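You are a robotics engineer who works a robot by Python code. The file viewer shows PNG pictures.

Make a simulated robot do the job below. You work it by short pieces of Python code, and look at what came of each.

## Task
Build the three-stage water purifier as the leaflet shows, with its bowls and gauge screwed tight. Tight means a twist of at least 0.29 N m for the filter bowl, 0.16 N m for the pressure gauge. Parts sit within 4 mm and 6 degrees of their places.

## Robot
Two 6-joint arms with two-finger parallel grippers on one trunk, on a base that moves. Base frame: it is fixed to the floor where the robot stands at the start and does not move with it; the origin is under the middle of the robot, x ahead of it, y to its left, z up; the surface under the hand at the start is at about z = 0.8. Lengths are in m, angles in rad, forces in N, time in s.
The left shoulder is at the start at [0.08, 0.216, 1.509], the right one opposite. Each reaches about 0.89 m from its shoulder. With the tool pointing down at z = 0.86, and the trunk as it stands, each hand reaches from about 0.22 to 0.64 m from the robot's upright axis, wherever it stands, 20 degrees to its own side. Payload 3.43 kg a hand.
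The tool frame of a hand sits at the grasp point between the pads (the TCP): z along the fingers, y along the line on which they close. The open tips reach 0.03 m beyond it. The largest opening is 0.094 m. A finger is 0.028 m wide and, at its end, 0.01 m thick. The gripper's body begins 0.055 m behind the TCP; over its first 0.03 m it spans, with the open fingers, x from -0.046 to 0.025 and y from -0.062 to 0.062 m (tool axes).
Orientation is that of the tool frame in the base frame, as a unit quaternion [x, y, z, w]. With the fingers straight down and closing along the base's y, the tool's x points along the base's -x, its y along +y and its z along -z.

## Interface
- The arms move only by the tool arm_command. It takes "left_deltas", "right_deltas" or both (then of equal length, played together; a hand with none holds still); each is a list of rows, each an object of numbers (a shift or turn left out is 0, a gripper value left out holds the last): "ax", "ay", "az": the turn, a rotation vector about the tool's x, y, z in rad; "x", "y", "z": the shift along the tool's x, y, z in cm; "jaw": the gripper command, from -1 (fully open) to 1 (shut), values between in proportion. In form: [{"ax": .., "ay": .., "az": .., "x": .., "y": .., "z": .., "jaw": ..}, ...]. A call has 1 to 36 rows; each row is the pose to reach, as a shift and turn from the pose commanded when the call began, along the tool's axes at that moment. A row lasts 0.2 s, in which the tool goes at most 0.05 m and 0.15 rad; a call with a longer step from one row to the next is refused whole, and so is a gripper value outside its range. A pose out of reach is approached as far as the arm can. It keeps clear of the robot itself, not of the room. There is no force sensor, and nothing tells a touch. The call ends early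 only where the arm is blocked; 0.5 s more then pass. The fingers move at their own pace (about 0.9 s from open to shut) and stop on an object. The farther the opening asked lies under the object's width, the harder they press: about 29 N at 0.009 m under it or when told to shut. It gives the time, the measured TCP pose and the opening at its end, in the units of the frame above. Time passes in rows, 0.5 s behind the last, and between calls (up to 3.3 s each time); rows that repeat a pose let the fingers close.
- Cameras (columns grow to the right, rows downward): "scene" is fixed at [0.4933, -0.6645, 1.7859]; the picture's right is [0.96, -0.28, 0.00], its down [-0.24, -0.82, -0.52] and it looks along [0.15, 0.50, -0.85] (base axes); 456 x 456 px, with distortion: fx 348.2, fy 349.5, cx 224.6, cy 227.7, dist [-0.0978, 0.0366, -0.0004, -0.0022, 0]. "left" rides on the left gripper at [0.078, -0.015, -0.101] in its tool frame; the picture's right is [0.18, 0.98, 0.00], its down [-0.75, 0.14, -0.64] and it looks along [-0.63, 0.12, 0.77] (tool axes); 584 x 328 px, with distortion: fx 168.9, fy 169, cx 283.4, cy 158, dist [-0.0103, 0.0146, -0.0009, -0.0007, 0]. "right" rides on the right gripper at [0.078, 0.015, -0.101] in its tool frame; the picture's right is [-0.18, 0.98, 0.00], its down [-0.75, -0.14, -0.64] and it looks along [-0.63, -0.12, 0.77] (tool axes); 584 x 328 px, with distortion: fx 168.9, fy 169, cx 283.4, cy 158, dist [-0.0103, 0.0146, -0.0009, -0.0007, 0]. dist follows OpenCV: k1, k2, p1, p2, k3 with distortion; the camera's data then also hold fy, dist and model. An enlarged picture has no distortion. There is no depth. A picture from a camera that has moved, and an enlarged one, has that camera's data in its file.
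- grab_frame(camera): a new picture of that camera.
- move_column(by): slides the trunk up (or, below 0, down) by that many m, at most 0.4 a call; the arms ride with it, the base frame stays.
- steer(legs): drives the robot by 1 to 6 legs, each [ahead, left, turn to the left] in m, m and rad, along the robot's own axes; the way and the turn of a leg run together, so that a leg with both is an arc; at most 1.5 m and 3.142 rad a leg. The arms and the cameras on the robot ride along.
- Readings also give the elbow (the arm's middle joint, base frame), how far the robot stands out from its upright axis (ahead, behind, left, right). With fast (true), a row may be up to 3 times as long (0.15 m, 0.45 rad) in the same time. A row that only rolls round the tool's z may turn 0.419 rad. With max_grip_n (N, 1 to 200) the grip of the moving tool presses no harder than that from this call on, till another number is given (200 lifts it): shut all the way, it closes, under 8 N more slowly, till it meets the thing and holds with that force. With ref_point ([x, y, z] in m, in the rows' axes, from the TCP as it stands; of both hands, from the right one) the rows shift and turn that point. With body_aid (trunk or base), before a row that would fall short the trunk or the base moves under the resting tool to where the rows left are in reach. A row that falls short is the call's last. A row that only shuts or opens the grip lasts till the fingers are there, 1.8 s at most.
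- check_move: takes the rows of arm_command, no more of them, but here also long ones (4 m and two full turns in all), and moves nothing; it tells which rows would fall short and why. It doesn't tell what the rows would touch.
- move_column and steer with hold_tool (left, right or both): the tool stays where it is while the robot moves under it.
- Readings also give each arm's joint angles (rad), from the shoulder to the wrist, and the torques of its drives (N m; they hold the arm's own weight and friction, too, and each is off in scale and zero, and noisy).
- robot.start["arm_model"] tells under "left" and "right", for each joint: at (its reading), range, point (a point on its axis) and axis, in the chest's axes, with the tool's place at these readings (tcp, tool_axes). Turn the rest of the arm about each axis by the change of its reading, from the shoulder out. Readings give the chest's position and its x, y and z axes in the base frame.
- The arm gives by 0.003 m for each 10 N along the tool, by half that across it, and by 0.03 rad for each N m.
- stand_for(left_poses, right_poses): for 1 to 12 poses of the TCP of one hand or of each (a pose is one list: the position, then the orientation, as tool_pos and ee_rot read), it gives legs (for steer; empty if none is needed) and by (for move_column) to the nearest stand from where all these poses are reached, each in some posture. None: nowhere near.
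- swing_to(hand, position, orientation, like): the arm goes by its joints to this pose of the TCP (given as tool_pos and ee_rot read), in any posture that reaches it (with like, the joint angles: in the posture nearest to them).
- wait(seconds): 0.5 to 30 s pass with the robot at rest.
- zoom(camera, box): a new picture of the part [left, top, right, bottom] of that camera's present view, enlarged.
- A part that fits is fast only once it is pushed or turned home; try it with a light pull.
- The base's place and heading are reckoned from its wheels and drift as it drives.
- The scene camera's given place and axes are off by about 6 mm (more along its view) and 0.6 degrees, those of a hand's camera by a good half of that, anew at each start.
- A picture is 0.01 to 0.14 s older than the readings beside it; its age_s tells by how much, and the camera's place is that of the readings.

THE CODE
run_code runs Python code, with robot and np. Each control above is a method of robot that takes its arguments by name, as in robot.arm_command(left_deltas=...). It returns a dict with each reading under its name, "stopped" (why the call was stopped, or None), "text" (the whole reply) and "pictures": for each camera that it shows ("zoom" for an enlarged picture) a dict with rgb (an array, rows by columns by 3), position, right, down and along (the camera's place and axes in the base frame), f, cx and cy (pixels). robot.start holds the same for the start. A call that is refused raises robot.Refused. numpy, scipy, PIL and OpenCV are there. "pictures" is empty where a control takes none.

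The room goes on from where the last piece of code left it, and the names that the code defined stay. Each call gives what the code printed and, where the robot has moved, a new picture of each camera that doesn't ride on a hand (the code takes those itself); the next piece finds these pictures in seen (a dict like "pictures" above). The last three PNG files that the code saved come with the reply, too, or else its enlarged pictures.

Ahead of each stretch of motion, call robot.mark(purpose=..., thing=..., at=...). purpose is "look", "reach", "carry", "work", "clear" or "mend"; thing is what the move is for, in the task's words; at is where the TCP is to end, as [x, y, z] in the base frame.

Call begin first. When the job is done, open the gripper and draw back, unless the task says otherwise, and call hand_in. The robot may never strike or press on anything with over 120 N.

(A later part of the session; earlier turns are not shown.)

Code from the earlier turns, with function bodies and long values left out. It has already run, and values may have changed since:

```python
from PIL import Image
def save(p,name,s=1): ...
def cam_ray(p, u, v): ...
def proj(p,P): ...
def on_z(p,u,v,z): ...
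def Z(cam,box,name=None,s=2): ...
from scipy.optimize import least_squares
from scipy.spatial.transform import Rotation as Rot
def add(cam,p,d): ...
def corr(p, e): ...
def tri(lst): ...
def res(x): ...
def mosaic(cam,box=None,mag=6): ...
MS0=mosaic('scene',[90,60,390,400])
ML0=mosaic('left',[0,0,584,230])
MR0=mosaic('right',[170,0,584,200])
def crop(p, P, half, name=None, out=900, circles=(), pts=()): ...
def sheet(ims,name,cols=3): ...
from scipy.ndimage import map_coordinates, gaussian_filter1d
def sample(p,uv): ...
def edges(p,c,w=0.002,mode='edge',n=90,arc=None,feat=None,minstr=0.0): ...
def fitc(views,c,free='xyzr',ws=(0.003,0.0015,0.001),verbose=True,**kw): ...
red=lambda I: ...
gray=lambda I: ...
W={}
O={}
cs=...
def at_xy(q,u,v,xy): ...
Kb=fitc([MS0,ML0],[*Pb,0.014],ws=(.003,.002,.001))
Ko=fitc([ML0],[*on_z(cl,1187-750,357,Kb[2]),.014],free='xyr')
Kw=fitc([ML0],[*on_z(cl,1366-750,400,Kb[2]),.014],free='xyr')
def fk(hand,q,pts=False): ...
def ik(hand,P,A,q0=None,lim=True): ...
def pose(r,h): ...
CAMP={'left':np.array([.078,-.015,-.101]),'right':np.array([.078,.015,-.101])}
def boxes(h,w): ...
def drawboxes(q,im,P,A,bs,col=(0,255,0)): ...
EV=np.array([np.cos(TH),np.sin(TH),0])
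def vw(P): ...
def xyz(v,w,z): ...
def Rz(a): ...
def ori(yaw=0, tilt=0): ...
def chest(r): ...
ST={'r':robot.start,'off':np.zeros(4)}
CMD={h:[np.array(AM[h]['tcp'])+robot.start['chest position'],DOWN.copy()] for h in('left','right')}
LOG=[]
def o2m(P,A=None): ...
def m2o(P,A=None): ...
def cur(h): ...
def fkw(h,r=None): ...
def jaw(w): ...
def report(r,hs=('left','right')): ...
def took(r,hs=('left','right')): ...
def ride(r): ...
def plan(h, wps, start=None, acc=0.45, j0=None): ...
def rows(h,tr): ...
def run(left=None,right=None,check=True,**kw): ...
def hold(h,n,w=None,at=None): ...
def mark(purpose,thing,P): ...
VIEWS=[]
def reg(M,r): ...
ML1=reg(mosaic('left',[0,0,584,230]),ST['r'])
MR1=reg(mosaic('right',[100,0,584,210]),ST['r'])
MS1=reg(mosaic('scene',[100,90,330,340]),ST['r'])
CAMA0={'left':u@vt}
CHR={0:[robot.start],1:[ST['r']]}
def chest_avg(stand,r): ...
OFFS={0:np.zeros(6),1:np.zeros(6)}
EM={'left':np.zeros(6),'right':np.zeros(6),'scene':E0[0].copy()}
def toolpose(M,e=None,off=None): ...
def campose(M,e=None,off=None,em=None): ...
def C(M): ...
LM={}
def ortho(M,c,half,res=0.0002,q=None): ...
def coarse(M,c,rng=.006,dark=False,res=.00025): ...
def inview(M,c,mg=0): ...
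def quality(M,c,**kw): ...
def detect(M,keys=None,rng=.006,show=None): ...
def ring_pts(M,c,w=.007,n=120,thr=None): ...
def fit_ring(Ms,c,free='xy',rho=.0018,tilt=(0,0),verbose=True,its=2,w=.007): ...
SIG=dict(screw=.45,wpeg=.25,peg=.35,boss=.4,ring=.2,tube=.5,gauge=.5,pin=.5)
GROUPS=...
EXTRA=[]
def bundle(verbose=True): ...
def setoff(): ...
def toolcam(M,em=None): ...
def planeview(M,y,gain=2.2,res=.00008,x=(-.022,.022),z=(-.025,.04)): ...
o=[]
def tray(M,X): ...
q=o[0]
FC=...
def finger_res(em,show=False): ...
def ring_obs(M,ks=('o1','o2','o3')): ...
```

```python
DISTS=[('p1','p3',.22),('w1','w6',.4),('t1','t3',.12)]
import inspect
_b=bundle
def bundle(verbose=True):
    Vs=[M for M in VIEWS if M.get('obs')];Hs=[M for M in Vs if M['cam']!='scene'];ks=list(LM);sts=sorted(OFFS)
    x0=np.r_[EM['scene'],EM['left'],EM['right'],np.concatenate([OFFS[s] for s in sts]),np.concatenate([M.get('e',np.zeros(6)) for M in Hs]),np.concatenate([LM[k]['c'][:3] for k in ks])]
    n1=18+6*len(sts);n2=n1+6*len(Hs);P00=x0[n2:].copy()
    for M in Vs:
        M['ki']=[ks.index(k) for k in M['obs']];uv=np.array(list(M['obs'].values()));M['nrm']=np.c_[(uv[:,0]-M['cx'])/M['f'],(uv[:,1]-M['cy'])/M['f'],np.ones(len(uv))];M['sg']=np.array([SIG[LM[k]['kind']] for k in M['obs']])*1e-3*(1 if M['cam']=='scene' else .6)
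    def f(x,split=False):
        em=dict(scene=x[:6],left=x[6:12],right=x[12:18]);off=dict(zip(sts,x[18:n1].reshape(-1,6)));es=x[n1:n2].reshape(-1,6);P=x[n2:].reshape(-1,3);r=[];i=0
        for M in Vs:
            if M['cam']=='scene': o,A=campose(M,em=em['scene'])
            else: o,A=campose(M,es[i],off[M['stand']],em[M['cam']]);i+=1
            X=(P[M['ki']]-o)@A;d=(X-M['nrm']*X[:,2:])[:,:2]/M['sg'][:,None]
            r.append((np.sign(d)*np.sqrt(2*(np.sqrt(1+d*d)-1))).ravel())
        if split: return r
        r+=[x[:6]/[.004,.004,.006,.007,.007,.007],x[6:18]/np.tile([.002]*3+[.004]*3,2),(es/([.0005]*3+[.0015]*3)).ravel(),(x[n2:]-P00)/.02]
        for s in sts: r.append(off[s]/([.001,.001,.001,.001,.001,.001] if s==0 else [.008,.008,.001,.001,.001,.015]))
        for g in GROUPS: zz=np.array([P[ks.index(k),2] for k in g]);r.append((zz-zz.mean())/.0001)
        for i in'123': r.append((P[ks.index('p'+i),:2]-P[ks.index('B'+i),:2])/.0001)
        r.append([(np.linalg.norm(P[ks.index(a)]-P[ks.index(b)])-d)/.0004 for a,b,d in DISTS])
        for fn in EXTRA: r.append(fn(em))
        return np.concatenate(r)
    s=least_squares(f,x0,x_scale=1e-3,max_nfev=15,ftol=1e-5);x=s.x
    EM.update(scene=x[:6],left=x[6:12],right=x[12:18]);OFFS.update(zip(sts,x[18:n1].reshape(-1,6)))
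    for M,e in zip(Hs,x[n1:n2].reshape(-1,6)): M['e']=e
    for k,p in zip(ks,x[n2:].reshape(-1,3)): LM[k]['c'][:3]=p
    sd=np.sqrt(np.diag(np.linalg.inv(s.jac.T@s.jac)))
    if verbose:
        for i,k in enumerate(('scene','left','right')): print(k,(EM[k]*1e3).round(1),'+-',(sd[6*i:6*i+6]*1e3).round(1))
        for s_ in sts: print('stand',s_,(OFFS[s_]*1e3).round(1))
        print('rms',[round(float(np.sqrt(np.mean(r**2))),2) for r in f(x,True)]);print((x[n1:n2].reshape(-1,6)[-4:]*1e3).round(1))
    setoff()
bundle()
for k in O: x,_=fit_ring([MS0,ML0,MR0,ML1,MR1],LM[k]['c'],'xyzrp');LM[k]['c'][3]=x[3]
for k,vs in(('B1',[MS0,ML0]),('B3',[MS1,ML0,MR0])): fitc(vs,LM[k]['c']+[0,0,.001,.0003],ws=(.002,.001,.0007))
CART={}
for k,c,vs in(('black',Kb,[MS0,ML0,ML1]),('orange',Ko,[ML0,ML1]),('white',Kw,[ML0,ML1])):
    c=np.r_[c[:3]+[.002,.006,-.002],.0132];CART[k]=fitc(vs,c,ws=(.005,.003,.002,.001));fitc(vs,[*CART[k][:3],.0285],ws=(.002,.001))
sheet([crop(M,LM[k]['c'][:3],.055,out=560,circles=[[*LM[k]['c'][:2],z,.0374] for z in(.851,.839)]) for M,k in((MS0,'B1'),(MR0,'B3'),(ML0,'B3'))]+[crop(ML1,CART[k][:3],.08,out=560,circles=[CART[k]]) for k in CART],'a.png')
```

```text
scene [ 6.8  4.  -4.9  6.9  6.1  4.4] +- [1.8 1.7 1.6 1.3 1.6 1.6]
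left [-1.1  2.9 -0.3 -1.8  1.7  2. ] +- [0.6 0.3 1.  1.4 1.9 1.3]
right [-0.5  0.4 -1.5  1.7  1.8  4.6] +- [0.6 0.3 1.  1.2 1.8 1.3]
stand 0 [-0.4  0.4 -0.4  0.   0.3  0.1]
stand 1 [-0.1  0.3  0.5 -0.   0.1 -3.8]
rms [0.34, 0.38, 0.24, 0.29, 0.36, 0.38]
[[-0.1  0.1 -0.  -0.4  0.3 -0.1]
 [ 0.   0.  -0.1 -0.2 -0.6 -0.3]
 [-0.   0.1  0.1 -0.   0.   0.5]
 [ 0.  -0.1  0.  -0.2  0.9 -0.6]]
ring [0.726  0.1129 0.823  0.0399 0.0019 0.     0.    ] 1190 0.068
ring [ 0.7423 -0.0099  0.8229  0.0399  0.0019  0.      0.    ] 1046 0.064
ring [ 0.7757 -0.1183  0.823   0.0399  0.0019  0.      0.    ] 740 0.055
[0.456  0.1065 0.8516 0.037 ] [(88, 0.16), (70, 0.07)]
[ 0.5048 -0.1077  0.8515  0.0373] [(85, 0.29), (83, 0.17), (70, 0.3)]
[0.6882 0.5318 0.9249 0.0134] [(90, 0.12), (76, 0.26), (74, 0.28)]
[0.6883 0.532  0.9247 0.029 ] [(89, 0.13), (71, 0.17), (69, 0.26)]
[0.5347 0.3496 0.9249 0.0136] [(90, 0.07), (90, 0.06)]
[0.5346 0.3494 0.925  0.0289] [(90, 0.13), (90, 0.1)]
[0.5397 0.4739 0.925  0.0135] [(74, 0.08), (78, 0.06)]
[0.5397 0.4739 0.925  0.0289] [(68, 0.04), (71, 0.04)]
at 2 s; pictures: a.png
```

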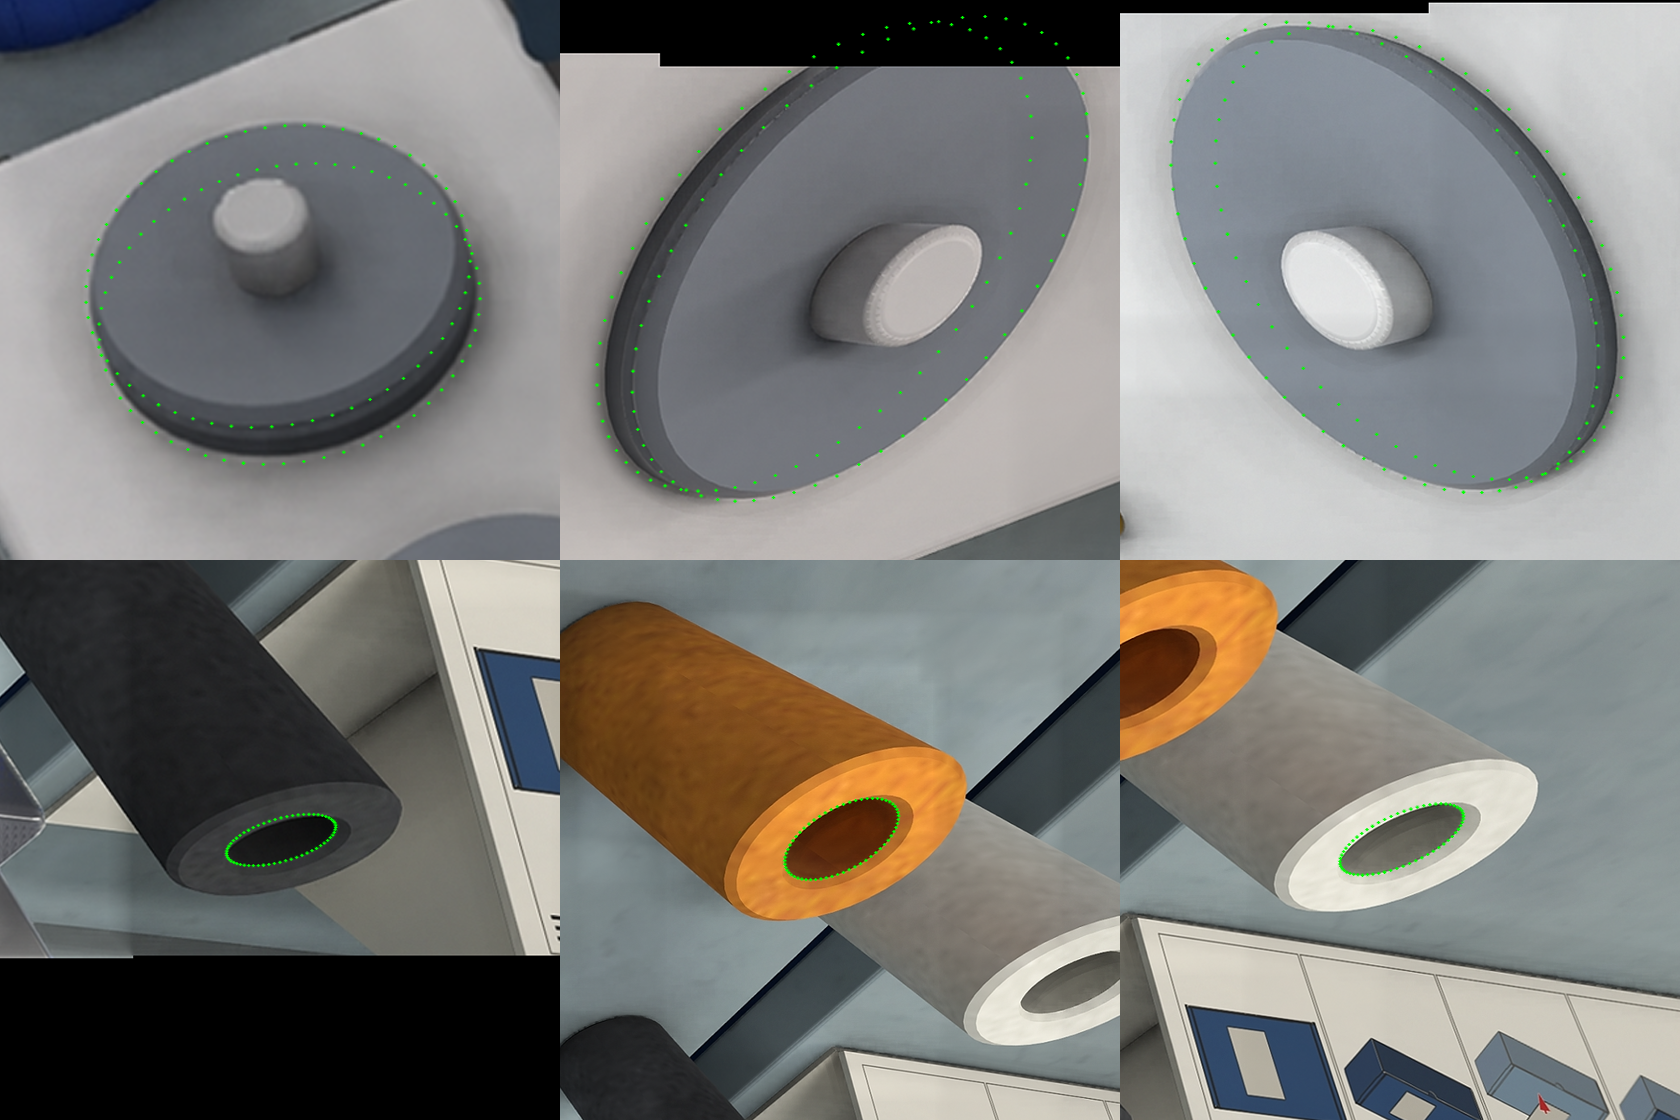

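```python
bt=fitc([(MS0,dict(arc=(190,320))),(ML0,dict(arc=(60,150)))],[*LM['B1']['c'][:2],.854,.034],free='zr',ws=(.0012,.0008))
bt=fitc([(MR0,dict(arc=(200,320))),(ML0,dict(arc=(50,160)))],[*LM['B3']['c'][:2],.854,.034],free='zr',ws=(.0012,.0008))
bb=fitc([(MR0,dict(arc=(200,320))),(ML0,dict(arc=(50,160)))],[*LM['B3']['c'][:2],.840,.0368],free='zr',ws=(.0012,.0008))
fitc([(MS0,dict(arc=(200,330)))],[*LM['B1']['c'][:2],.840,.0368],free='zr',ws=(.0012,.0008))
print('table',fitc([(ML1,dict(arc=(220,320))),(ML0,dict(arc=(200,300)))],[*CART['orange'][:2],.808,.029],free='z',ws=(.003,.002,.001)))
for i in'123': LM['B'+i]['c'][2:]=[.8508,.0368]
OB={}
def cyl(n,xy,r,z0,z1): OB[n]=('c',np.array(xy[:2],float),r,z0,z1)
def obox(n,v0,v1,w0,w1,z0,z1): OB[n]=('b',np.array([v0+v1,w0+w1,z0+z1])/2,np.abs([v1-v0,w1-w0,z1-z0])/2)
obox('table',.339,1.02,-.75,.42,.7,.8065);obox('manifold',.396,.540,-.396,.068,.8,.840);obox('board2',.598,.778,-.413,.085,.8,.8105);obox('board1',.388,.696,-.662,-.464,.8,.8105)
for i in'123': cyl('boss'+i,LM['B'+i]['c'],.037,.83,.854);cyl('peg'+i,LM['p'+i]['c'],.009,.83,.872);cyl('t'+i,LM['t'+i]['c'],.0125,.81,.947)
for k in W: cyl(k,LM[k]['c'],.025,.81,.825);cyl(k+'peg',LM[k]['c'],.011,.81,.83)
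for k in CART: cyl(k,CART[k],.029,.8,.928)
for k in('bg','bc','bf'): cyl(k,LM[k]['c'],.005,.83,.859)
BOWL={}
for nm,(uc,vc),q0 in[('A',(445,485),cs[0]),('B',(400,552),cs[1]),('C',(362,335),cs[2])]:
    q=dict(q0);qq=C(MS0)
    for k in('position','right','down','along'): q[k]=qq[k]
    BOWL[nm]=on_z(q,uc,vc,.830);cyl('bowl'+nm,BOWL[nm],.048,.8,.968);cyl('knob'+nm,BOWL[nm],.023,.8,.992);print(nm,vw(BOWL[nm]))
cyl('gauge',LM['gauge']['c'],.021,.81,.846);cyl('cap',xyz(.656,-.592,0),.016,.81,.837);obox('tap',.594,.606,-.608,-.513,.95,1.016);cyl('stem',xyz(.6,-.519,0),.006,.81,.98)
OB['leaflet']=('l',)
def sdf(o,X):
    if o[0]=='c':
        a=np.linalg.norm(X[:,:2]-o[1],axis=1)-o[2];b=np.maximum(o[3]-X[:,2],X[:,2]-o[4]);return np.hypot(a.clip(0),b.clip(0))+np.minimum(np.maximum(a,b),0)
    V=vw(X)
    if o[0]=='b': d=abs(V-o[1])-o[2]
    else:
        dv=V[:,0]-(.816+(.05-V[:,1])*.031);dz=V[:,2]-.807;sl=np.array([.146,.258])/.2965
        d=np.stack([abs(dv*sl[0]+dz*sl[1]-.148)-.15,abs(V[:,1]+.158)-.21,abs(dv*sl[1]-dz*sl[0]-.02)-.02],1)
    return np.linalg.norm(d.clip(0),axis=1)+np.minimum(d.max(1),0)
def gpts(h,w):
    out=[];lab=[]
    bs=boxes(h,w+.002);bs[-1]=(CAMP[h]-CAMA0[h][:,2]*.011,np.array([.014,.014,.012]),CAMA0[h])
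    for i,(c,hf,Rb) in enumerate(bs):
        g=np.stack(np.meshgrid(*[np.linspace(-x,x,max(2,int(np.ceil(2*x/.008))+1)) for x in hf]),-1).reshape(-1,3);g=g[(abs(abs(g)-hf)<1e-9).any(1)]
        out.append(c+g@Rb.T);lab+=[['finger']*6+['plate','body','box','camera']][0][i:i+1]*len(g)
    a=np.linspace(0,6.28,24)
    for z in(-.112,-.125,-.14,-.16): out.append(np.c_[.04*np.cos(a),.04*np.sin(a),z+0*a]);lab+=['flange']*24
    for t in np.linspace(0,1,6): out.append([(1-t)*np.array([.035,0,-.125])+t*(CAMP[h]+[0,0,-.012])]);lab+=['arm']
    return np.vstack(out),np.array(lab)
def clear(h,tr,skip=(),held=None,dz=0,top=4,q0=None):
    c,Ac=chest_avg(ST['stand'],ST['r']);c,Ac=o2m(c+[0,0,dz],Ac);q=np.array(ST['r'][h+'_joint angles'] if q0 is None else q0);worst={};qs=[];em=0
    prev=tr[0][:2]
    for i,(P,A,j) in enumerate(tr):
        q,e=ik(h,Ac.T@(P-c),Ac.T@A,q);qs.append(q);em=max(em,e);_,_,J=fk(h,q,True);J=J@Ac.T+c
        g,lab=gpts(h,(1-j)*.047)
        if held is not None: g=np.vstack([g,held]);lab=np.r_[lab,['held']*len(held)]
        X=np.vstack([g@A.T+P,g@(prev[1]@Rot.from_rotvec(Rot.from_matrix(prev[1].T@A).as_rotvec()/2).as_matrix()).T+(P+prev[0])/2]);lab=np.r_[lab,lab];rad=np.zeros(len(X));prev=(P,A)
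        t=np.linspace(0,1,12)[:,None];X=np.vstack([X,J[4]*(1-t)+J[5]*t,J[3]*(1-t)+J[4]*t]);rad=np.r_[rad,[.05]*12,[.06]*12];lab=np.r_[lab,['forearm']*24]
        for n,o in OB.items():
            if n in skip: continue
            d=sdf(o,X)-rad;k=d.argmin()
            if d[k]<worst.get(n,(9,))[0]: worst[n]=(d[k],lab[k],i)
    qs=np.array(qs);print(h,len(tr),'rows; ik err %.4f'%em,'q4min %.2f q6max %.2f q7'%(qs[:,3].min(),abs(qs[:,5]).max()),qs[:,6].min().round(2),qs[:,6].max().round(2),[f'{n}:{v[0]*1e3:.0f}mm {v[1]}@{v[2]}' for n,v in sorted(worst.items(),key=lambda x:x[1][0])[:top]])
    return qs
def above(k,z): return np.r_[(LM[k]['c'] if isinstance(k,str) else k)[:2],z]
tl=plan('left',[dict(P=above('o1',1.045),A=ori(90))]);tr_=plan('right',[dict(P=xyz(.66,-.38,1.075),A=ori(50)),dict(P=above('o3',1.045),A=ori(90))])
clear('left',tl);clear('right',tr_)
for h,t in(('left',tl),('right',tr_)): P,A,j=t[-1];clear(h,[(P-[0,0,.15],A,j),(P-[0,0,.194],A,j)],dz=-.15)
print(robot.check_move(left_deltas=rows('left',tl))['text'],robot.check_move(right_deltas=rows('right',tr_))['text'])
```

```text
[0.456  0.1068 0.8548 0.035 ] [(90, 0.05), (87, 0.05)]
[ 0.5051 -0.1076  0.8549  0.0349] [(89, 0.03), (90, 0.03)]
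[ 0.5051 -0.1076  0.841   0.037 ] [(87, 0.03), (90, 0.03)]
[0.456  0.1068 0.8406 0.0368] [(90, 0.04)]
[0.5347 0.3496 0.8029 0.029 ] [(90, 0.19), (90, 0.09)]
table [0.5347 0.3496 0.8029 0.029 ]
A [0.4681 0.155  0.83  ]
B [0.8214 0.1411 0.83  ]
C [ 0.9238 -0.4632  0.83  ]
left 15 rows; ik err 0.0000 q4min 0.74 q6max 1.87 q7 0.34 1.84 ['leaflet:127mm finger@14', 'bowlA:130mm finger@0', 'bowlB:143mm finger@14', 'knobA:151mm finger@0']
right 15 rows; ik err 0.0000 q4min 0.96 q6max 2.00 q7 -1.52 -0.36 ['tap:30mm finger@2', 'stem:66mm finger@2', 't1:101mm finger@0', 't2:104mm finger@0']
left 2 rows; ik err 0.0000 q4min 0.45 q6max 1.56 q7 1.84 1.84 ['board2:10mm finger@1', 'w2:12mm finger@1', 'table:14mm finger@1', 'w2peg:26mm finger@1']
right 2 rows; ik err 0.0000 q4min 0.79 q6max 1.67 q7 -1.52 -1.52 ['w5:8mm finger@1', 'board2:10mm finger@1', 'table:14mm finger@1', 'w5peg:22mm finger@1']
every row is in reach every row is in reach
at 2 s; pictures: scene
```

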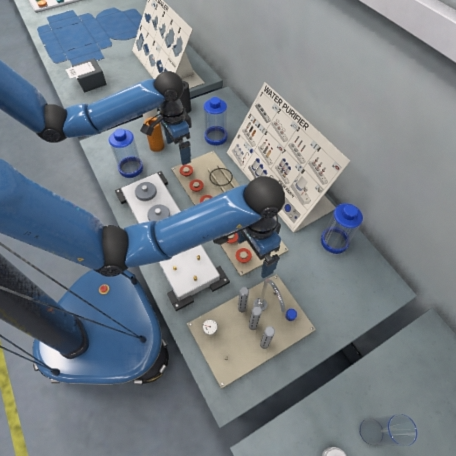

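```python
def took(r,hs=('left','right')):
    ST['r']=r;LOG.append((r,{h:[CMD[h][0].copy(),CMD[h][1].copy()] for h in CMD},ST['off'].copy()));CHR.setdefault(ST['stand'],[]).append(r);report(r,hs);return r
def column(by):
    r=robot.move_column(by=by)
    for h in CMD: CMD[h][0]=CMD[h][0]+[0,0,by]
    return took(r)
for i in'123': LM['B'+i]['c'][2:]=[.8545,.035]
for M in VIEWS:
    for i in'123': M['obs'].pop('B'+i,None)
tl=plan('left',[dict(P=above('o1',1.052),A=ori(90))]);tr_=plan('right',[dict(P=xyz(.66,-.38,1.075),A=ori(50)),dict(P=above('o3',1.052),A=ori(90))])
mark('reach','O-ring',above('o1',.892))
r=run(tl,tr_)
if r and not r['stopped']: column(-.16)
ML2=reg(mosaic('left',[60,0,584,200]),ST['r']);MR2=reg(mosaic('right',[60,0,584,200]),ST['r'])
def show(M,name,w=1600): Image.fromarray(M['rgb']).resize((w,int(w*M['rgb'].shape[0]/M['rgb'].shape[1])),Image.LANCZOS).save(name)
show(ML2,'a.png');show(MR2,'b.png')
```

```text
t 5.5 stopped None chest [0.094, -0.09, 1.5087]
left vw [ 0.7327 -0.0531  1.052 ] read-cmd [ 4.  -1.9  1.5] [-2.  4. -5.] fk-cmd [ 4.3 -3.   2.5] [-3.  3. -3.] w 0.0939 
   q [-0.274, 0.822, 0.0, 0.77, 0.003, -1.595, 1.84] tq [0.41, 26.47, -0.11, 6.01, 0.05, 0.05, -0.08]
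right vw [ 0.7292 -0.2895  1.052 ] read-cmd [ 2.9 -3.2  0.1] [-2.  4. -5.] fk-cmd [ 3.7 -3.6  1.1] [-3.  3. -5.] w 0.094 
   q [-0.051, 0.703, 0.0, 0.988, -0.002, -1.695, -1.513] tq [-1.25, 18.57, 0.39, 8.59, 0.03, -0.08, 0.0]
t 7.9 stopped None chest [0.0932, -0.0883, 1.3501]
left vw [ 0.7327 -0.0531  0.892 ] read-cmd [ 3.  -1.3  0.9] [-2.  4. -5.] fk-cmd [2.5 0.  1.1] [-3.  6. -3.] w 0.0939 
   q [-0.272, 0.82, 0.0, 0.764, 0.003, -1.59, 1.838] tq [0.21, 27.1, -0.02, 6.07, 0.06, 0.14, -0.04]
right vw [ 0.7292 -0.2895  0.892 ] read-cmd [ 3.3 -2.5  1.3] [-2.  4. -5.] fk-cmd [ 3.  -1.3  1.6] [-3.  3. -6.] w 0.094 
   q [-0.052, 0.703, 0.0, 0.984, -0.002, -1.691, -1.511] tq [-1.07, 18.6, 0.42, 8.12, 0.04, 0.02, -0.05]
at 8 s; pictures: scene, a.png, b.png
```

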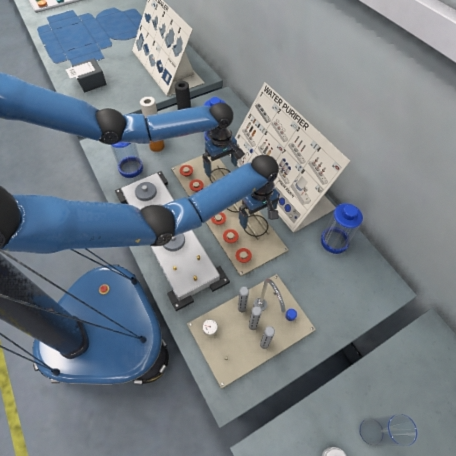

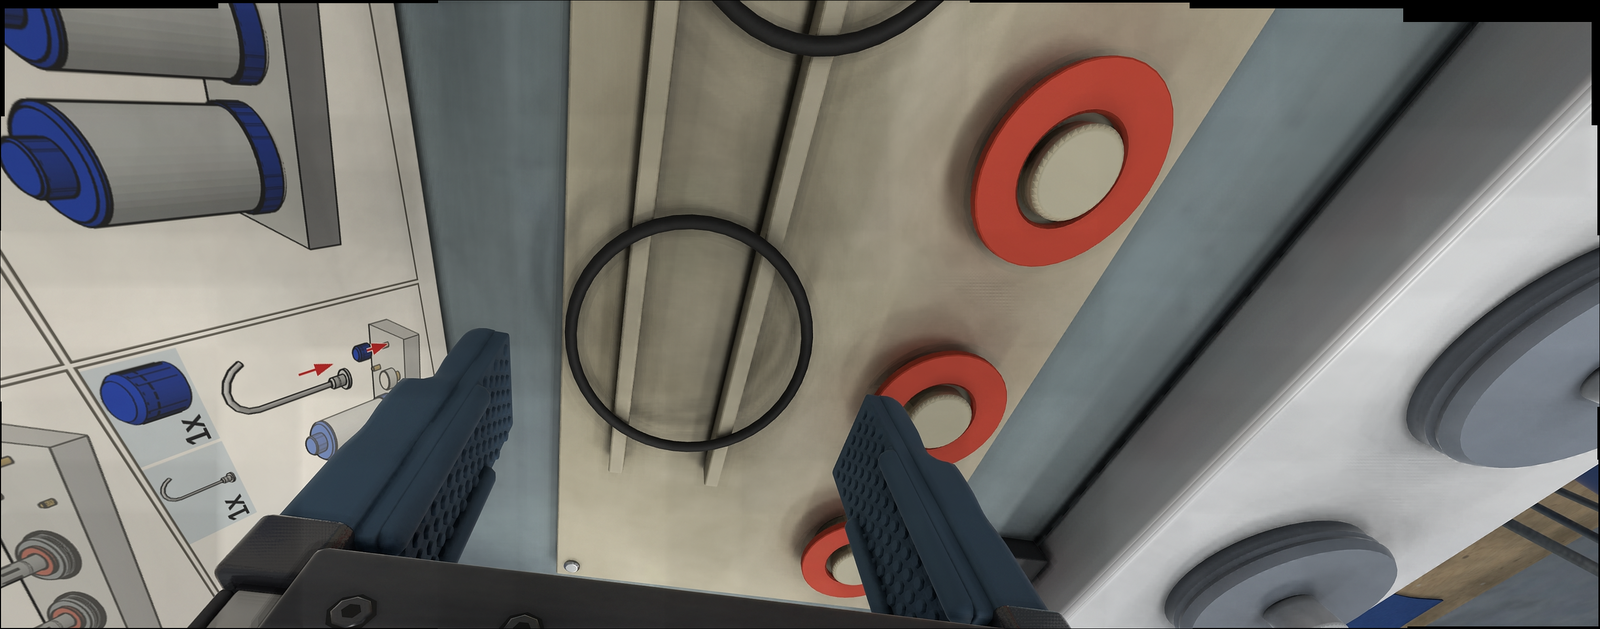

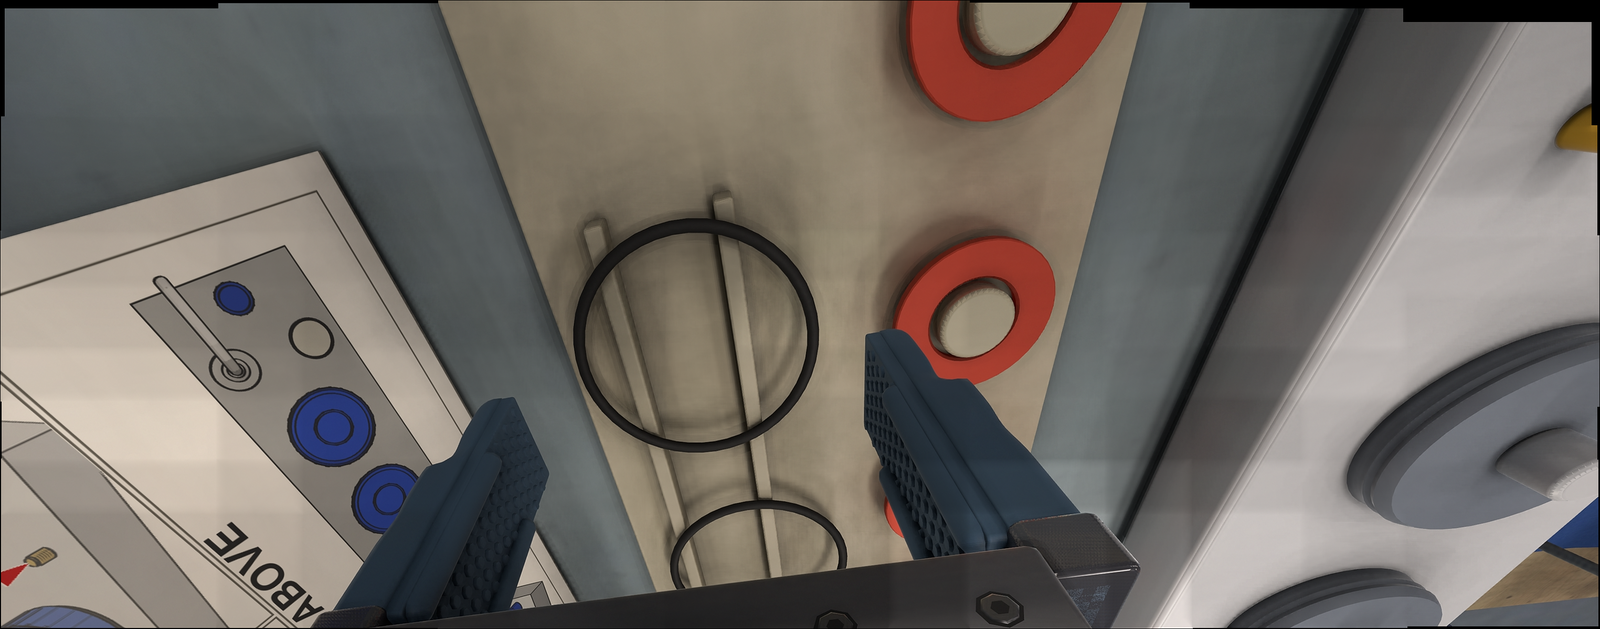

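```python
for M,nm in((ML2,'a.png'),(MR2,'b.png')): detect(M,show=nm,rng=.008);ring_obs(M)
bundle()
for M,k in((ML2,'o1'),(MR2,'o3')):
    x,_=fit_ring([M],[*LM[k]['c'][:3],.04],'xyzp',rho=.0019);P,A=toolpose(M);print(k,'in tool',A.T@(x[:3]-P),'map',LM[k]['c'],'tool',P,'tool-cmd',P-cur(M['cam'])[0],Rot.from_matrix(A@cur(M['cam'])[1].T).as_rotvec())
    fit_ring([M],[*LM[k]['c'][:3],.04],'xyzpab',rho=.0019)
for x in CHR[1]: print(x['chest position'],Rot.from_matrix(chest(x)[1]).as_rotvec(),x['robot x, y, heading'])
```

```text
left shift [-0.5  0. ] ['b2fl', 'kfl', 'w3', 'o1']
right shift [-0.5  -0.25] ['w5']
scene [ 6.7  3.6 -5.5  6.8  5.6  4.6] +- [1.7 1.6 1.5 1.2 1.4 1.5]
left [-0.2  2.9 -1.5 -1.2  1.2  2.7] +- [0.4 0.3 0.7 1.3 1.5 1.2]
right [ 0.2  0.6 -2.5  2.   1.4  4.1] +- [0.4 0.3 0.7 1.2 1.5 1.2]
stand 0 [-0.2  0.4 -0.4  0.1  0.5  0.1]
stand 1 [-1.9  1.7  0.3 -0.1  0.2 -4.1]
rms [0.33, 0.42, 0.22, 0.38, 0.42, 0.37, 1.26, 0.34]
[[-0.4  0.1  0.1 -0.3  0.   1.7]
 [-0.1 -0.1  0.3 -0.2  0.7 -0.4]
 [ 0.3 -0.5 -0.   0.2  0.2 -1.9]
 [ 0.2  0.5 -0.3  0.4 -0.5  0.7]]
ring [0.7252 0.1129 0.824  0.04   0.002  0.     0.    ] 240 0.026
o1 in tool [0.0002 0.0006 0.069 ] map [0.7251 0.1129 0.8239 0.0399] tool [0.7261 0.1134 0.893 ] tool-cmd [ 0.0019 -0.0008  0.0012] [-0.003   0.0055 -0.0049]
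ring [ 0.7252  0.113   0.8239  0.04    0.002   0.0029 -0.0002] 240 0.024
ring [ 0.7748 -0.1182  0.8241  0.04    0.002   0.      0.    ] 238 0.032
o3 in tool [-0.0003  0.0011  0.0693] map [ 0.7747 -0.1183  0.824   0.0399] tool [ 0.7761 -0.118   0.8933] tool-cmd [ 0.0023 -0.0011  0.0016] [-0.0032  0.0022 -0.0056]
ring [ 0.7748 -0.1182  0.8241  0.04    0.002  -0.001  -0.0034] 238 0.024
[0.0893, -0.0873, 1.507] [-0.0012 -0.002   0.2327] [0.0917, -0.0887, 0.232]
[0.094, -0.09, 1.5087] [-0.      0.0004  0.2322] [0.092, -0.0889, 0.232]
[0.0932, -0.0883, 1.3501] [-0.     -0.0001  0.2322] [0.092, -0.0889, 0.232]
at 8 s; pictures: a.png, b.png
```

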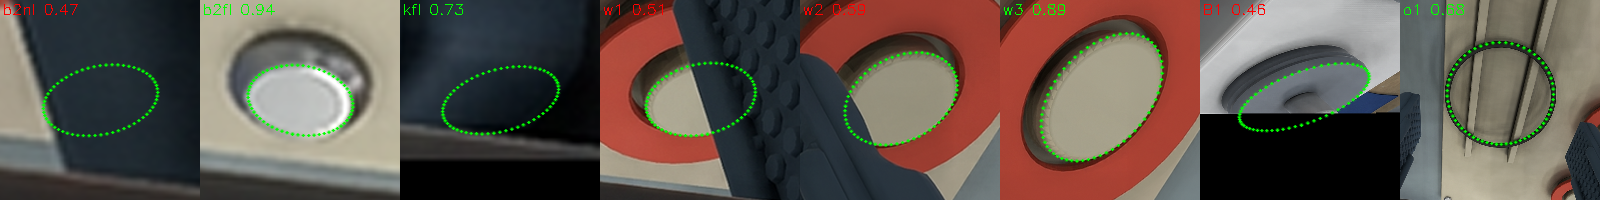

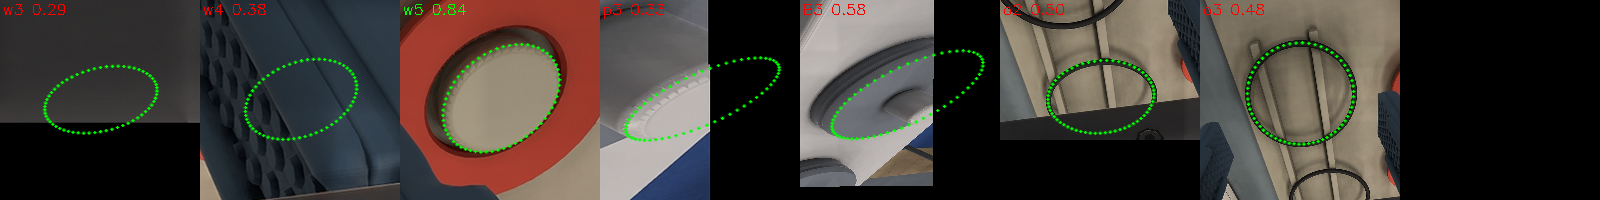

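```python
def gmask(M,c):
    if M['cam']=='scene': return 0
    P,A=toolpose(M);q=C(M);a=np.linspace(0,6.28,16,endpoint=False);X=np.c_[c[0]+c[3]*np.cos(a),c[1]+c[3]*np.sin(a),c[2]+0*a]
    o_=A.T@(q['position']-P);d=(X-P)@A-o_;hit=np.zeros(16,bool)
    for cb,hf,Rb in boxes(M['cam'],M['r'][M['cam']+'_gripper_width'])[:8]:
        t1=(cb-hf-.001-o_)/d;t2=(cb+hf+.001-o_)/d;tn=np.minimum(t1,t2).max(1);tf=np.maximum(t1,t2).min(1);hit|=(tn<tf)&(tn<1)&(tf>0)
    return hit.mean()
_detect=detect
def detect(M,keys=None,**kw):
    ks=[k for k in(keys or LM) if not LM[k].get('gone') and inview(M,LM[k]['c'],5) and gmask(M,LM[k]['c'])<.3]
    if ks: _detect(M,ks,**kw)
    else: M['obs']={}
ML2['obs'].pop('kfl');bundle()
def sync(M):
    P,A=toolpose(M);CMD[M['cam']]=list(m2o(P,A))
trs={}
for M,k in((ML2,'o1'),(MR2,'o3')):
    h=M['cam'];sync(M);x,_=fit_ring([M],[*LM[k]['c'][:3],.04],'xyz',rho=.002)
    G_=x[:3]+[0,0,.026];t=plan(h,[dict(P=G_,A=ori(90),v=.07)]);clear(h,t);trs[h]=t+hold(h,1,at=t[-1])+hold(h,1,w=0,at=t[-1])
mark('reach','O-ring',trs['left'][-1][0])
r=run(trs['left'],trs['right'],max_grip_n=10)
ok=r and not r['stopped'] and all(.079<r[h+'_gripper_width']<.086 for h in trs)
def ringpts(z=.026,R=.042): a=np.linspace(0,6.28,40);return np.c_[R*np.cos(a),R*np.sin(a),z+.002+0*a]
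if ok:
    for h,k,ko in(('left','p1','o1'),('right','p3','o3')):
        LM[ko]['gone']=True;P,A=cur(h);Tg=above(k,.911)
        trs[h]=plan(h,[dict(P=above(P,.90),v=.12,b=.025),dict(P=above(P-.06*EV,.911),b=.03),dict(P=Tg,b=.012),dict(P=above(k,.892),v=.08)]);clear(h,trs[h],held=ringpts())
    mark('carry','O-ring',trs['left'][-1][0]);r=run(trs['left'],trs['right'])
    ML3=reg(mosaic('left',[100,0,500,190]),ST['r']);MR3=reg(mosaic('right',[100,0,500,190]),ST['r']);show(ML3,'a.png',1400);show(MR3,'b.png',1400)
```

```text
scene [ 7.1  3.6 -5.4  6.8  5.1  4.8] +- [1.8 1.6 1.5 1.2 1.4 1.5]
left [-0.4  2.9 -1.5 -1.1  2.2  2.4] +- [0.4 0.3 0.7 1.3 1.7 1.2]
right [ 0.1  0.6 -2.4  2.   1.7  4.2] +- [0.4 0.3 0.7 1.2 1.6 1.2]
stand 0 [-0.3  0.4 -0.3  0.2  0.4  0.1]
stand 1 [-2.1  1.6  0.3 -0.1  0.  -3.8]
rms [0.34, 0.39, 0.22, 0.32, 0.39, 0.39, 0.43, 0.33]
[[-0.3  0.2  0.2 -0.1 -0.2  1. ]
 [-0.1 -0.1  0.3 -0.1  0.8 -0.6]
 [ 0.2 -0.5 -0.1 -0.1 -0.2 -0.8]
 [ 0.1  0.4 -0.3  0.4 -0.4  0.6]]
ring [0.7249 0.113  0.8238 0.04   0.002  0.     0.    ] 240 0.037
left 4 rows; ik err 0.0000 q4min 0.54 q6max 1.56 q7 1.84 1.84 ['board2:9mm finger@3', 'w2:11mm finger@3', 'table:13mm finger@3', 'w2peg:25mm finger@3']
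ring [ 0.7746 -0.1182  0.8241  0.04    0.002   0.      0.    ] 238 0.038
right 4 rows; ik err 0.0000 q4min 0.84 q6max 1.66 q7 -1.52 -1.51 ['w5:7mm finger@3', 'board2:10mm finger@3', 'table:14mm finger@3', 'w5peg:21mm finger@3']
t 10.8 stopped None chest [0.0935, -0.0902, 1.3503]
left vw [ 0.7318 -0.0528  0.8498] read-cmd [ 2.4 -1.   0. ] [ 2. -1.  5.] fk-cmd [ 2.9 -1.9  1.7] [ 3. -4.  4.] w 0.083 
   q [-0.276, 0.866, 0.0, 0.543, -0.003, -1.405, 1.85] tq [0.32, 27.52, 0.07, 5.35, 0.07, 0.13, -0.09]
right vw [ 0.7283 -0.2892  0.8501] read-cmd [ 1.1 -2.3 -1.6] [ 3. -5.  5.] fk-cmd [ 1.8 -2.2 -0.6] [ 2. -7.  4.] w 0.0836 
   q [-0.051, 0.705, 0.0, 0.843, 0.0, -1.541, -1.522] tq [-1.03, 19.0, 0.44, 8.36, 0.04, -0.03, -0.06]
left 13 rows; ik err 0.0146 q4min 0.61 q6max 2.01 q7 1.84 1.9 ['peg1:-9mm finger@12', 'boss1:8mm finger@12', 'board2:18mm finger@0', 'table:22mm finger@0']
right 13 rows; ik err 0.0147 q4min 0.87 q6max 2.01 q7 -1.52 -1.26 ['peg3:-9mm finger@12', 'boss3:8mm finger@12', 'board2:18mm finger@0', 'table:22mm finger@0']
NOT RUN: left hand would fall short: row 9, 10, 11, 12, 13 (row 9: joint 5 at its end (1 is at the shoulder); short by 0.04 m and 0.0 rad; the last pose is in reach with the trunk moved by 0.05 m; with body_aid the robot looks for a place from which the rows are in reach)
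right hand would fall short: row 8, 9, 10, 11, 12, 13 (row 8: joint 5 at its end (1 is at the shoulder); short by 0.028 m and 0.0 rad; the last pose is in reach with the trunk moved by 0.05 m; with body_aid the robot looks for a place from which the rows are in reach)
at 11 s; pictures: scene, a.png, b.png
```

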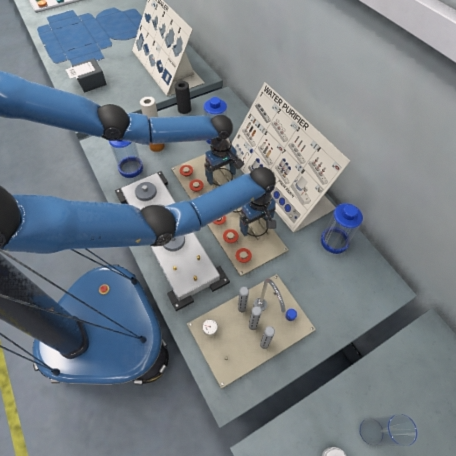

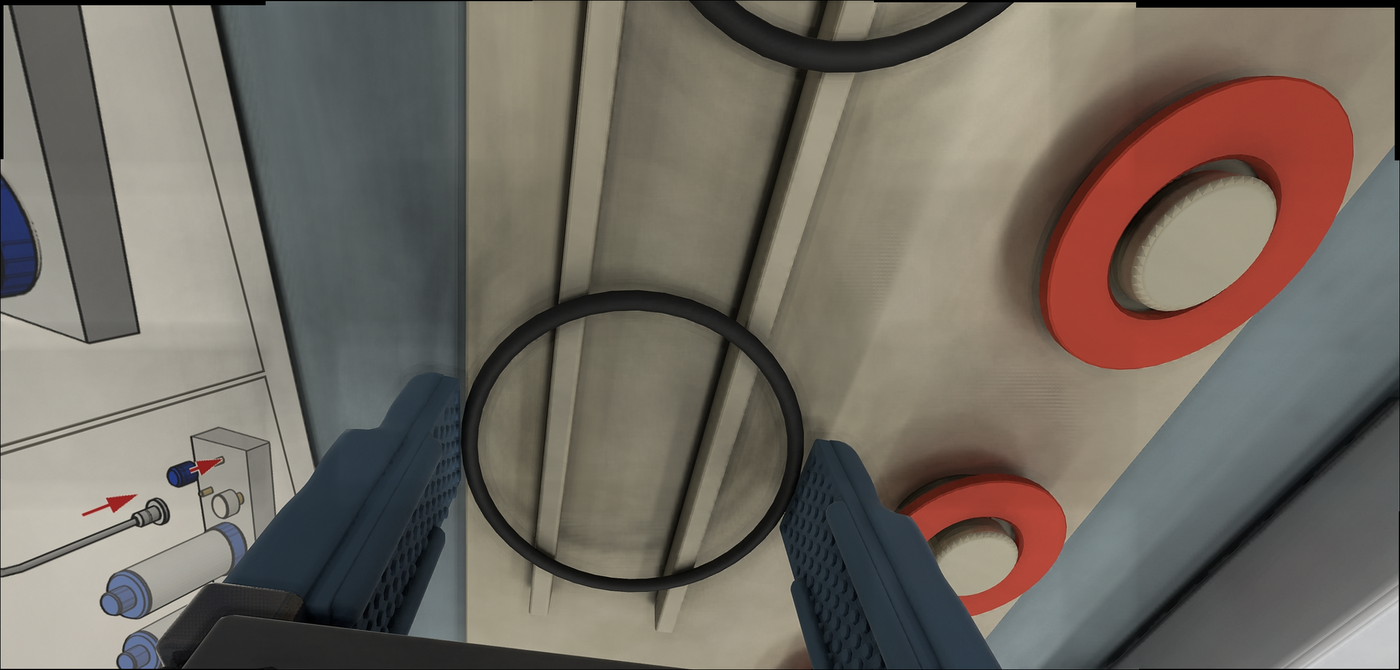

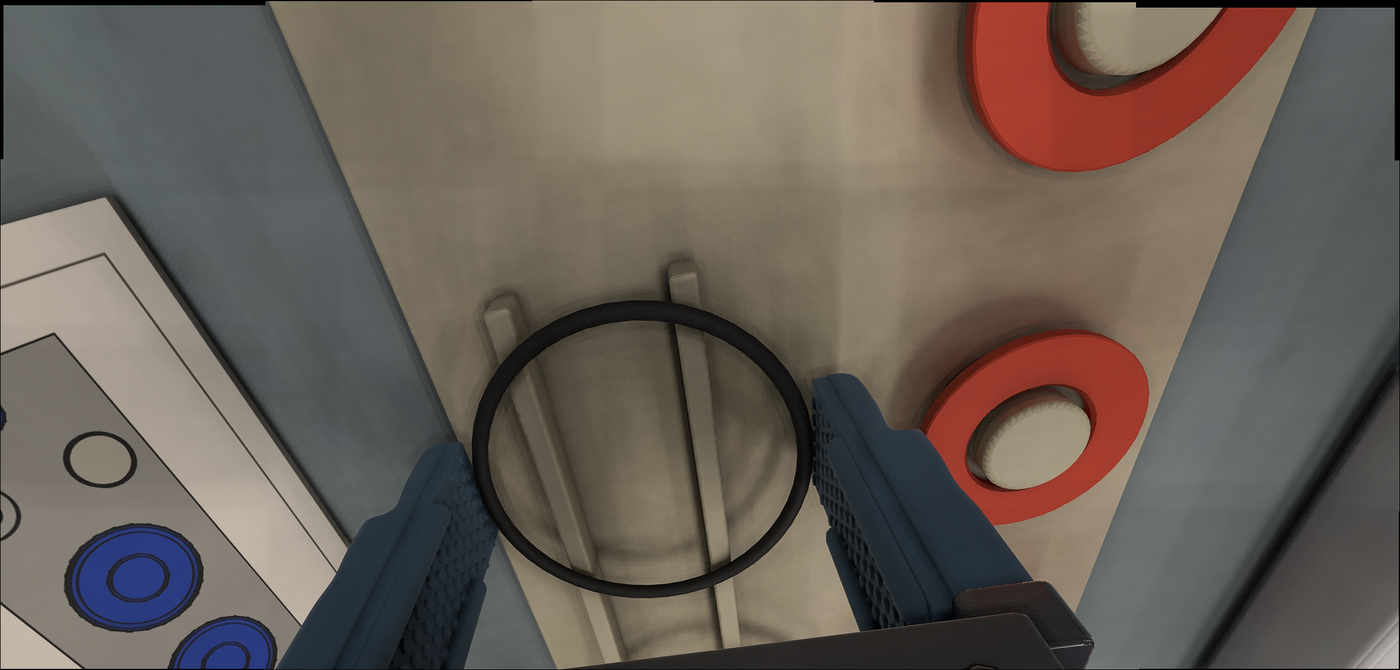

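```python
VIEWS.remove(ML3) if False else None
for M in(ML3,MR3):
    P,A=toolpose(M);x,_=fit_ring([M],[*(P+A@[0,0,.026]),.04],'xyzab',rho=.002,w=.006);print('in tool',A.T@(x[:3]-P));M['obs']={}
for h,d in(('left',[3,-4,4.5]),('right',[3,-4,5])): CMD[h][1]=Rot.from_rotvec(np.array(d)*1e-3).as_matrix()@CMD[h][1]
for h,k in(('left','p1'),('right','p3')):
    P,A=cur(h);P=P+[0,0,.045];t=plan(h,[dict(P=above(P-.08*EV,.909),A=ori(90),b=.03),dict(P=above(k,.909),b=.012),dict(P=above(k,.892),v=.08)],start=(P,A));trs[h]=t
    clear(h,t,held=ringpts(),dz=.045,skip=['peg'+k[1]])
mark('carry','O-ring',trs['left'][-1][0])
column(.045);r=run(trs['left'],trs['right'])
if r:
    ML3=reg(mosaic('left',[100,0,500,190]),ST['r']);MR3=reg(mosaic('right',[100,0,500,190]),ST['r']);show(ML3,'a.png',1400);show(MR3,'b.png',1400)
```

```text
ring [ 0.7276  0.1123  0.8263  0.04    0.002   0.0013 -0.0086] 236 0.047
in tool [ 0.0002 -0.0003  0.0255]
ring [ 0.7756 -0.1188  0.8264  0.04    0.002  -0.0053  0.0047] 236 0.049
in tool [-0.0004  0.0002  0.0235]
left 11 rows; ik err 0.0000 q4min 0.67 q6max 1.94 q7 1.85 1.9 ['boss1:8mm finger@10', 'manifold:22mm finger@10', 'boss2:33mm held@10', 'w2peg:43mm held@1']
right 11 rows; ik err 0.0000 q4min 0.91 q6max 1.94 q7 -1.52 -1.26 ['boss3:8mm finger@10', 'manifold:22mm finger@10', 'boss2:33mm held@10', 'bf:35mm held@6']
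t 12.0 stopped None chest [0.0949, -0.0888, 1.393]
left vw [ 0.7318 -0.0528  0.8948] read-cmd [ 3.4 -1.8 -0.1] [-1.  3.  0.] fk-cmd [ 3.4 -0.5  0.5] [-0.  2.  0.] w 0.083 
   q [-0.276, 0.86, 0.0, 0.56, -0.003, -1.417, 1.85] tq [0.37, 27.14, 0.12, 5.92, 0.03, 0.01, -0.08]
right vw [ 0.7283 -0.2892  0.8951] read-cmd [ 1.  -0.4 -2.6] [ 0. -1. -0.] fk-cmd [ 2.5 -0.9 -1.3] [-1. -2. -1.] w 0.0836 
   q [-0.051, 0.702, 0.0, 0.855, 0.0, -1.55, -1.522] tq [-1.0, 18.42, 0.35, 8.48, 0.05, -0.08, -0.08]
t 14.6 stopped None chest [0.0936, -0.0897, 1.3933]
left vw [0.4675 0.0018 0.892 ] read-cmd [ 2.  -0.2  0.7] [-4.  1. -5.] fk-cmd [ 1.4 -0.   1.3] [-3.  1. -5.] w 0.083 
   q [-0.325, -0.031, 0.0, 1.932, 0.003, -1.902, 1.89] tq [0.24, 10.15, 0.28, 6.03, 0.06, 0.06, -0.08]
right vw [ 0.4672 -0.2182  0.892 ] read-cmd [ 3.  -1.1 -1.2] [-2.  4.  3.] fk-cmd [ 1.9 -1.2 -0.1] [-4.  3.  4.] w 0.0836 
   q [-0.309, -0.037, 0.0, 1.934, -0.002, -1.902, -1.265] tq [-0.79, 7.19, 0.38, 8.67, 0.15, -0.06, -0.09]
at 15 s; pictures: scene, a.png, b.png
```

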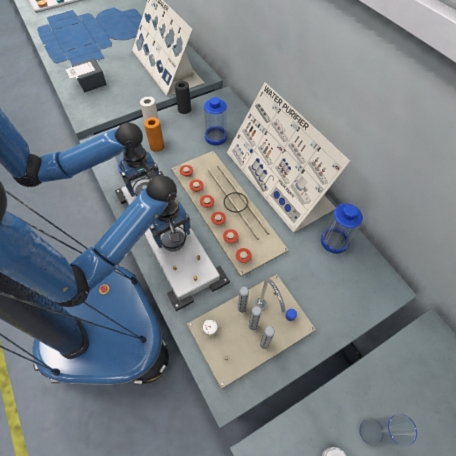

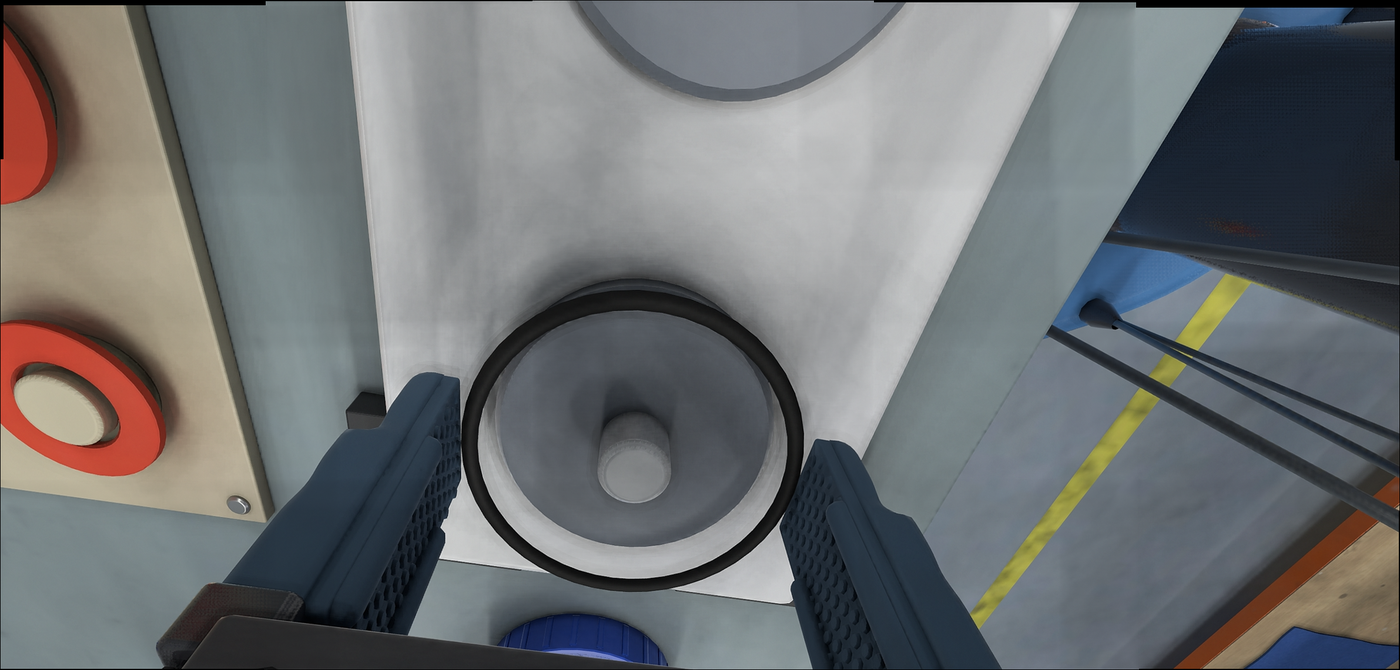

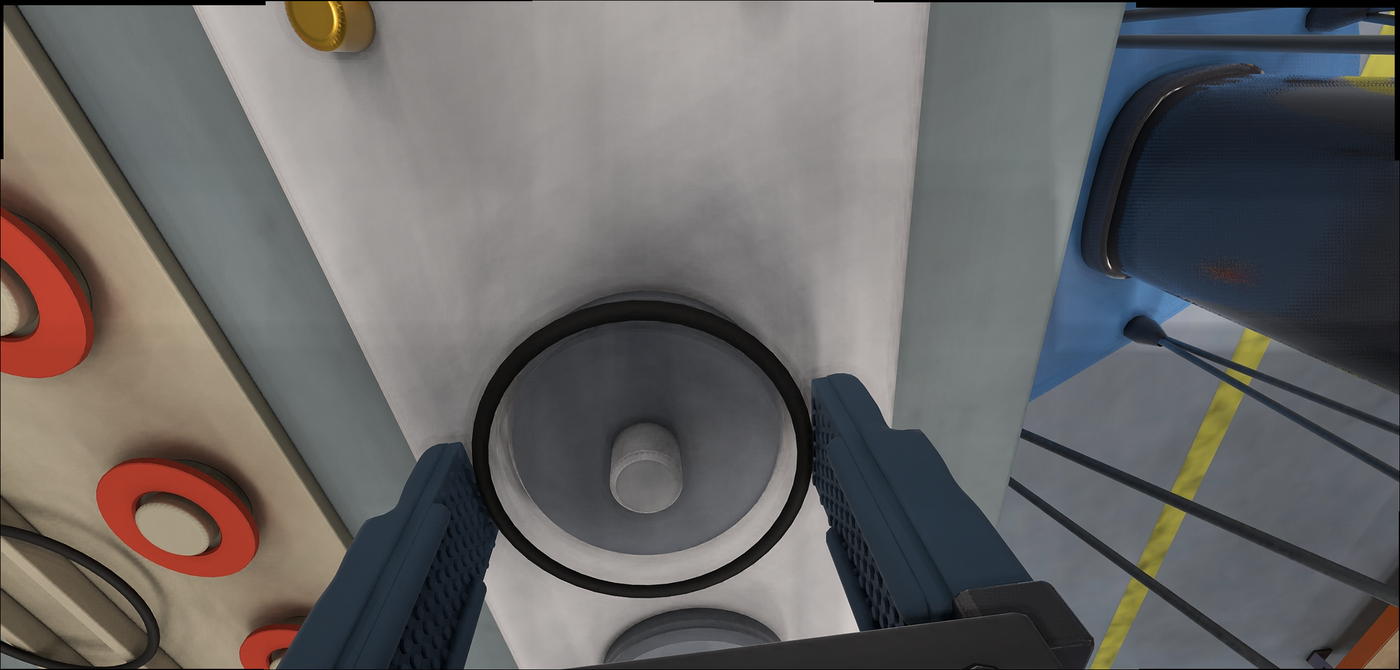

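```python
def ringboss(M,i,show=None):
    P,A=toolpose(M);x,_=fit_ring([M],[*(P+A@[0,0,.025]),.04],'xyzab',rho=.002,w=.006)
    b=fitc([M],LM['B'+i]['c'],free='xyz',ws=(.0018,.001,.0006));p=fitc([M],LM['p'+i]['c'],free='xy',ws=(.002,.001,.0006))
    print('ring in tool',A.T@(x[:3]-P),'boss-ring mm',((b[:3]-x[:3])*1e3).round(2),'boss vs map',((b[:3]-LM['B'+i]['c'][:3])*1e3).round(2))
    return x,b,crop(M,b[:3],.05,out=750,circles=[x[:4],b,p])
res3={h:ringboss(M,i) for h,M,i in(('left',ML3,'1'),('right',MR3,'3'))}
sheet([v[2] for v in res3.values()],'a.png',2)
```

```text
ring [ 0.4565  0.1071  0.8677  0.04    0.002  -0.0043 -0.003 ] 240 0.047
[0.4564 0.1065 0.8564 0.035 ] [(72, 0.02)]
[0.4562 0.1069 0.8704 0.0089] [(89, 0.11)]
ring in tool [ 0.0002 -0.0003  0.0255] boss-ring mm [ -0.12  -0.59 -11.29] boss vs map [ 1.18 -0.24  1.89]
ring [ 0.5054 -0.108   0.8684  0.04    0.002  -0.0104  0.0153] 236 0.048
[ 0.5044 -0.1076  0.8568  0.035 ] [(69, 0.04)]
[ 0.5044 -0.1069  0.8704  0.0089] [(77, 0.12)]
ring in tool [-0.0004  0.0002  0.0235] boss-ring mm [ -0.96   0.37 -11.58] boss vs map [ 0.14 -0.03  2.29]
at 15 s; pictures: a.png
```

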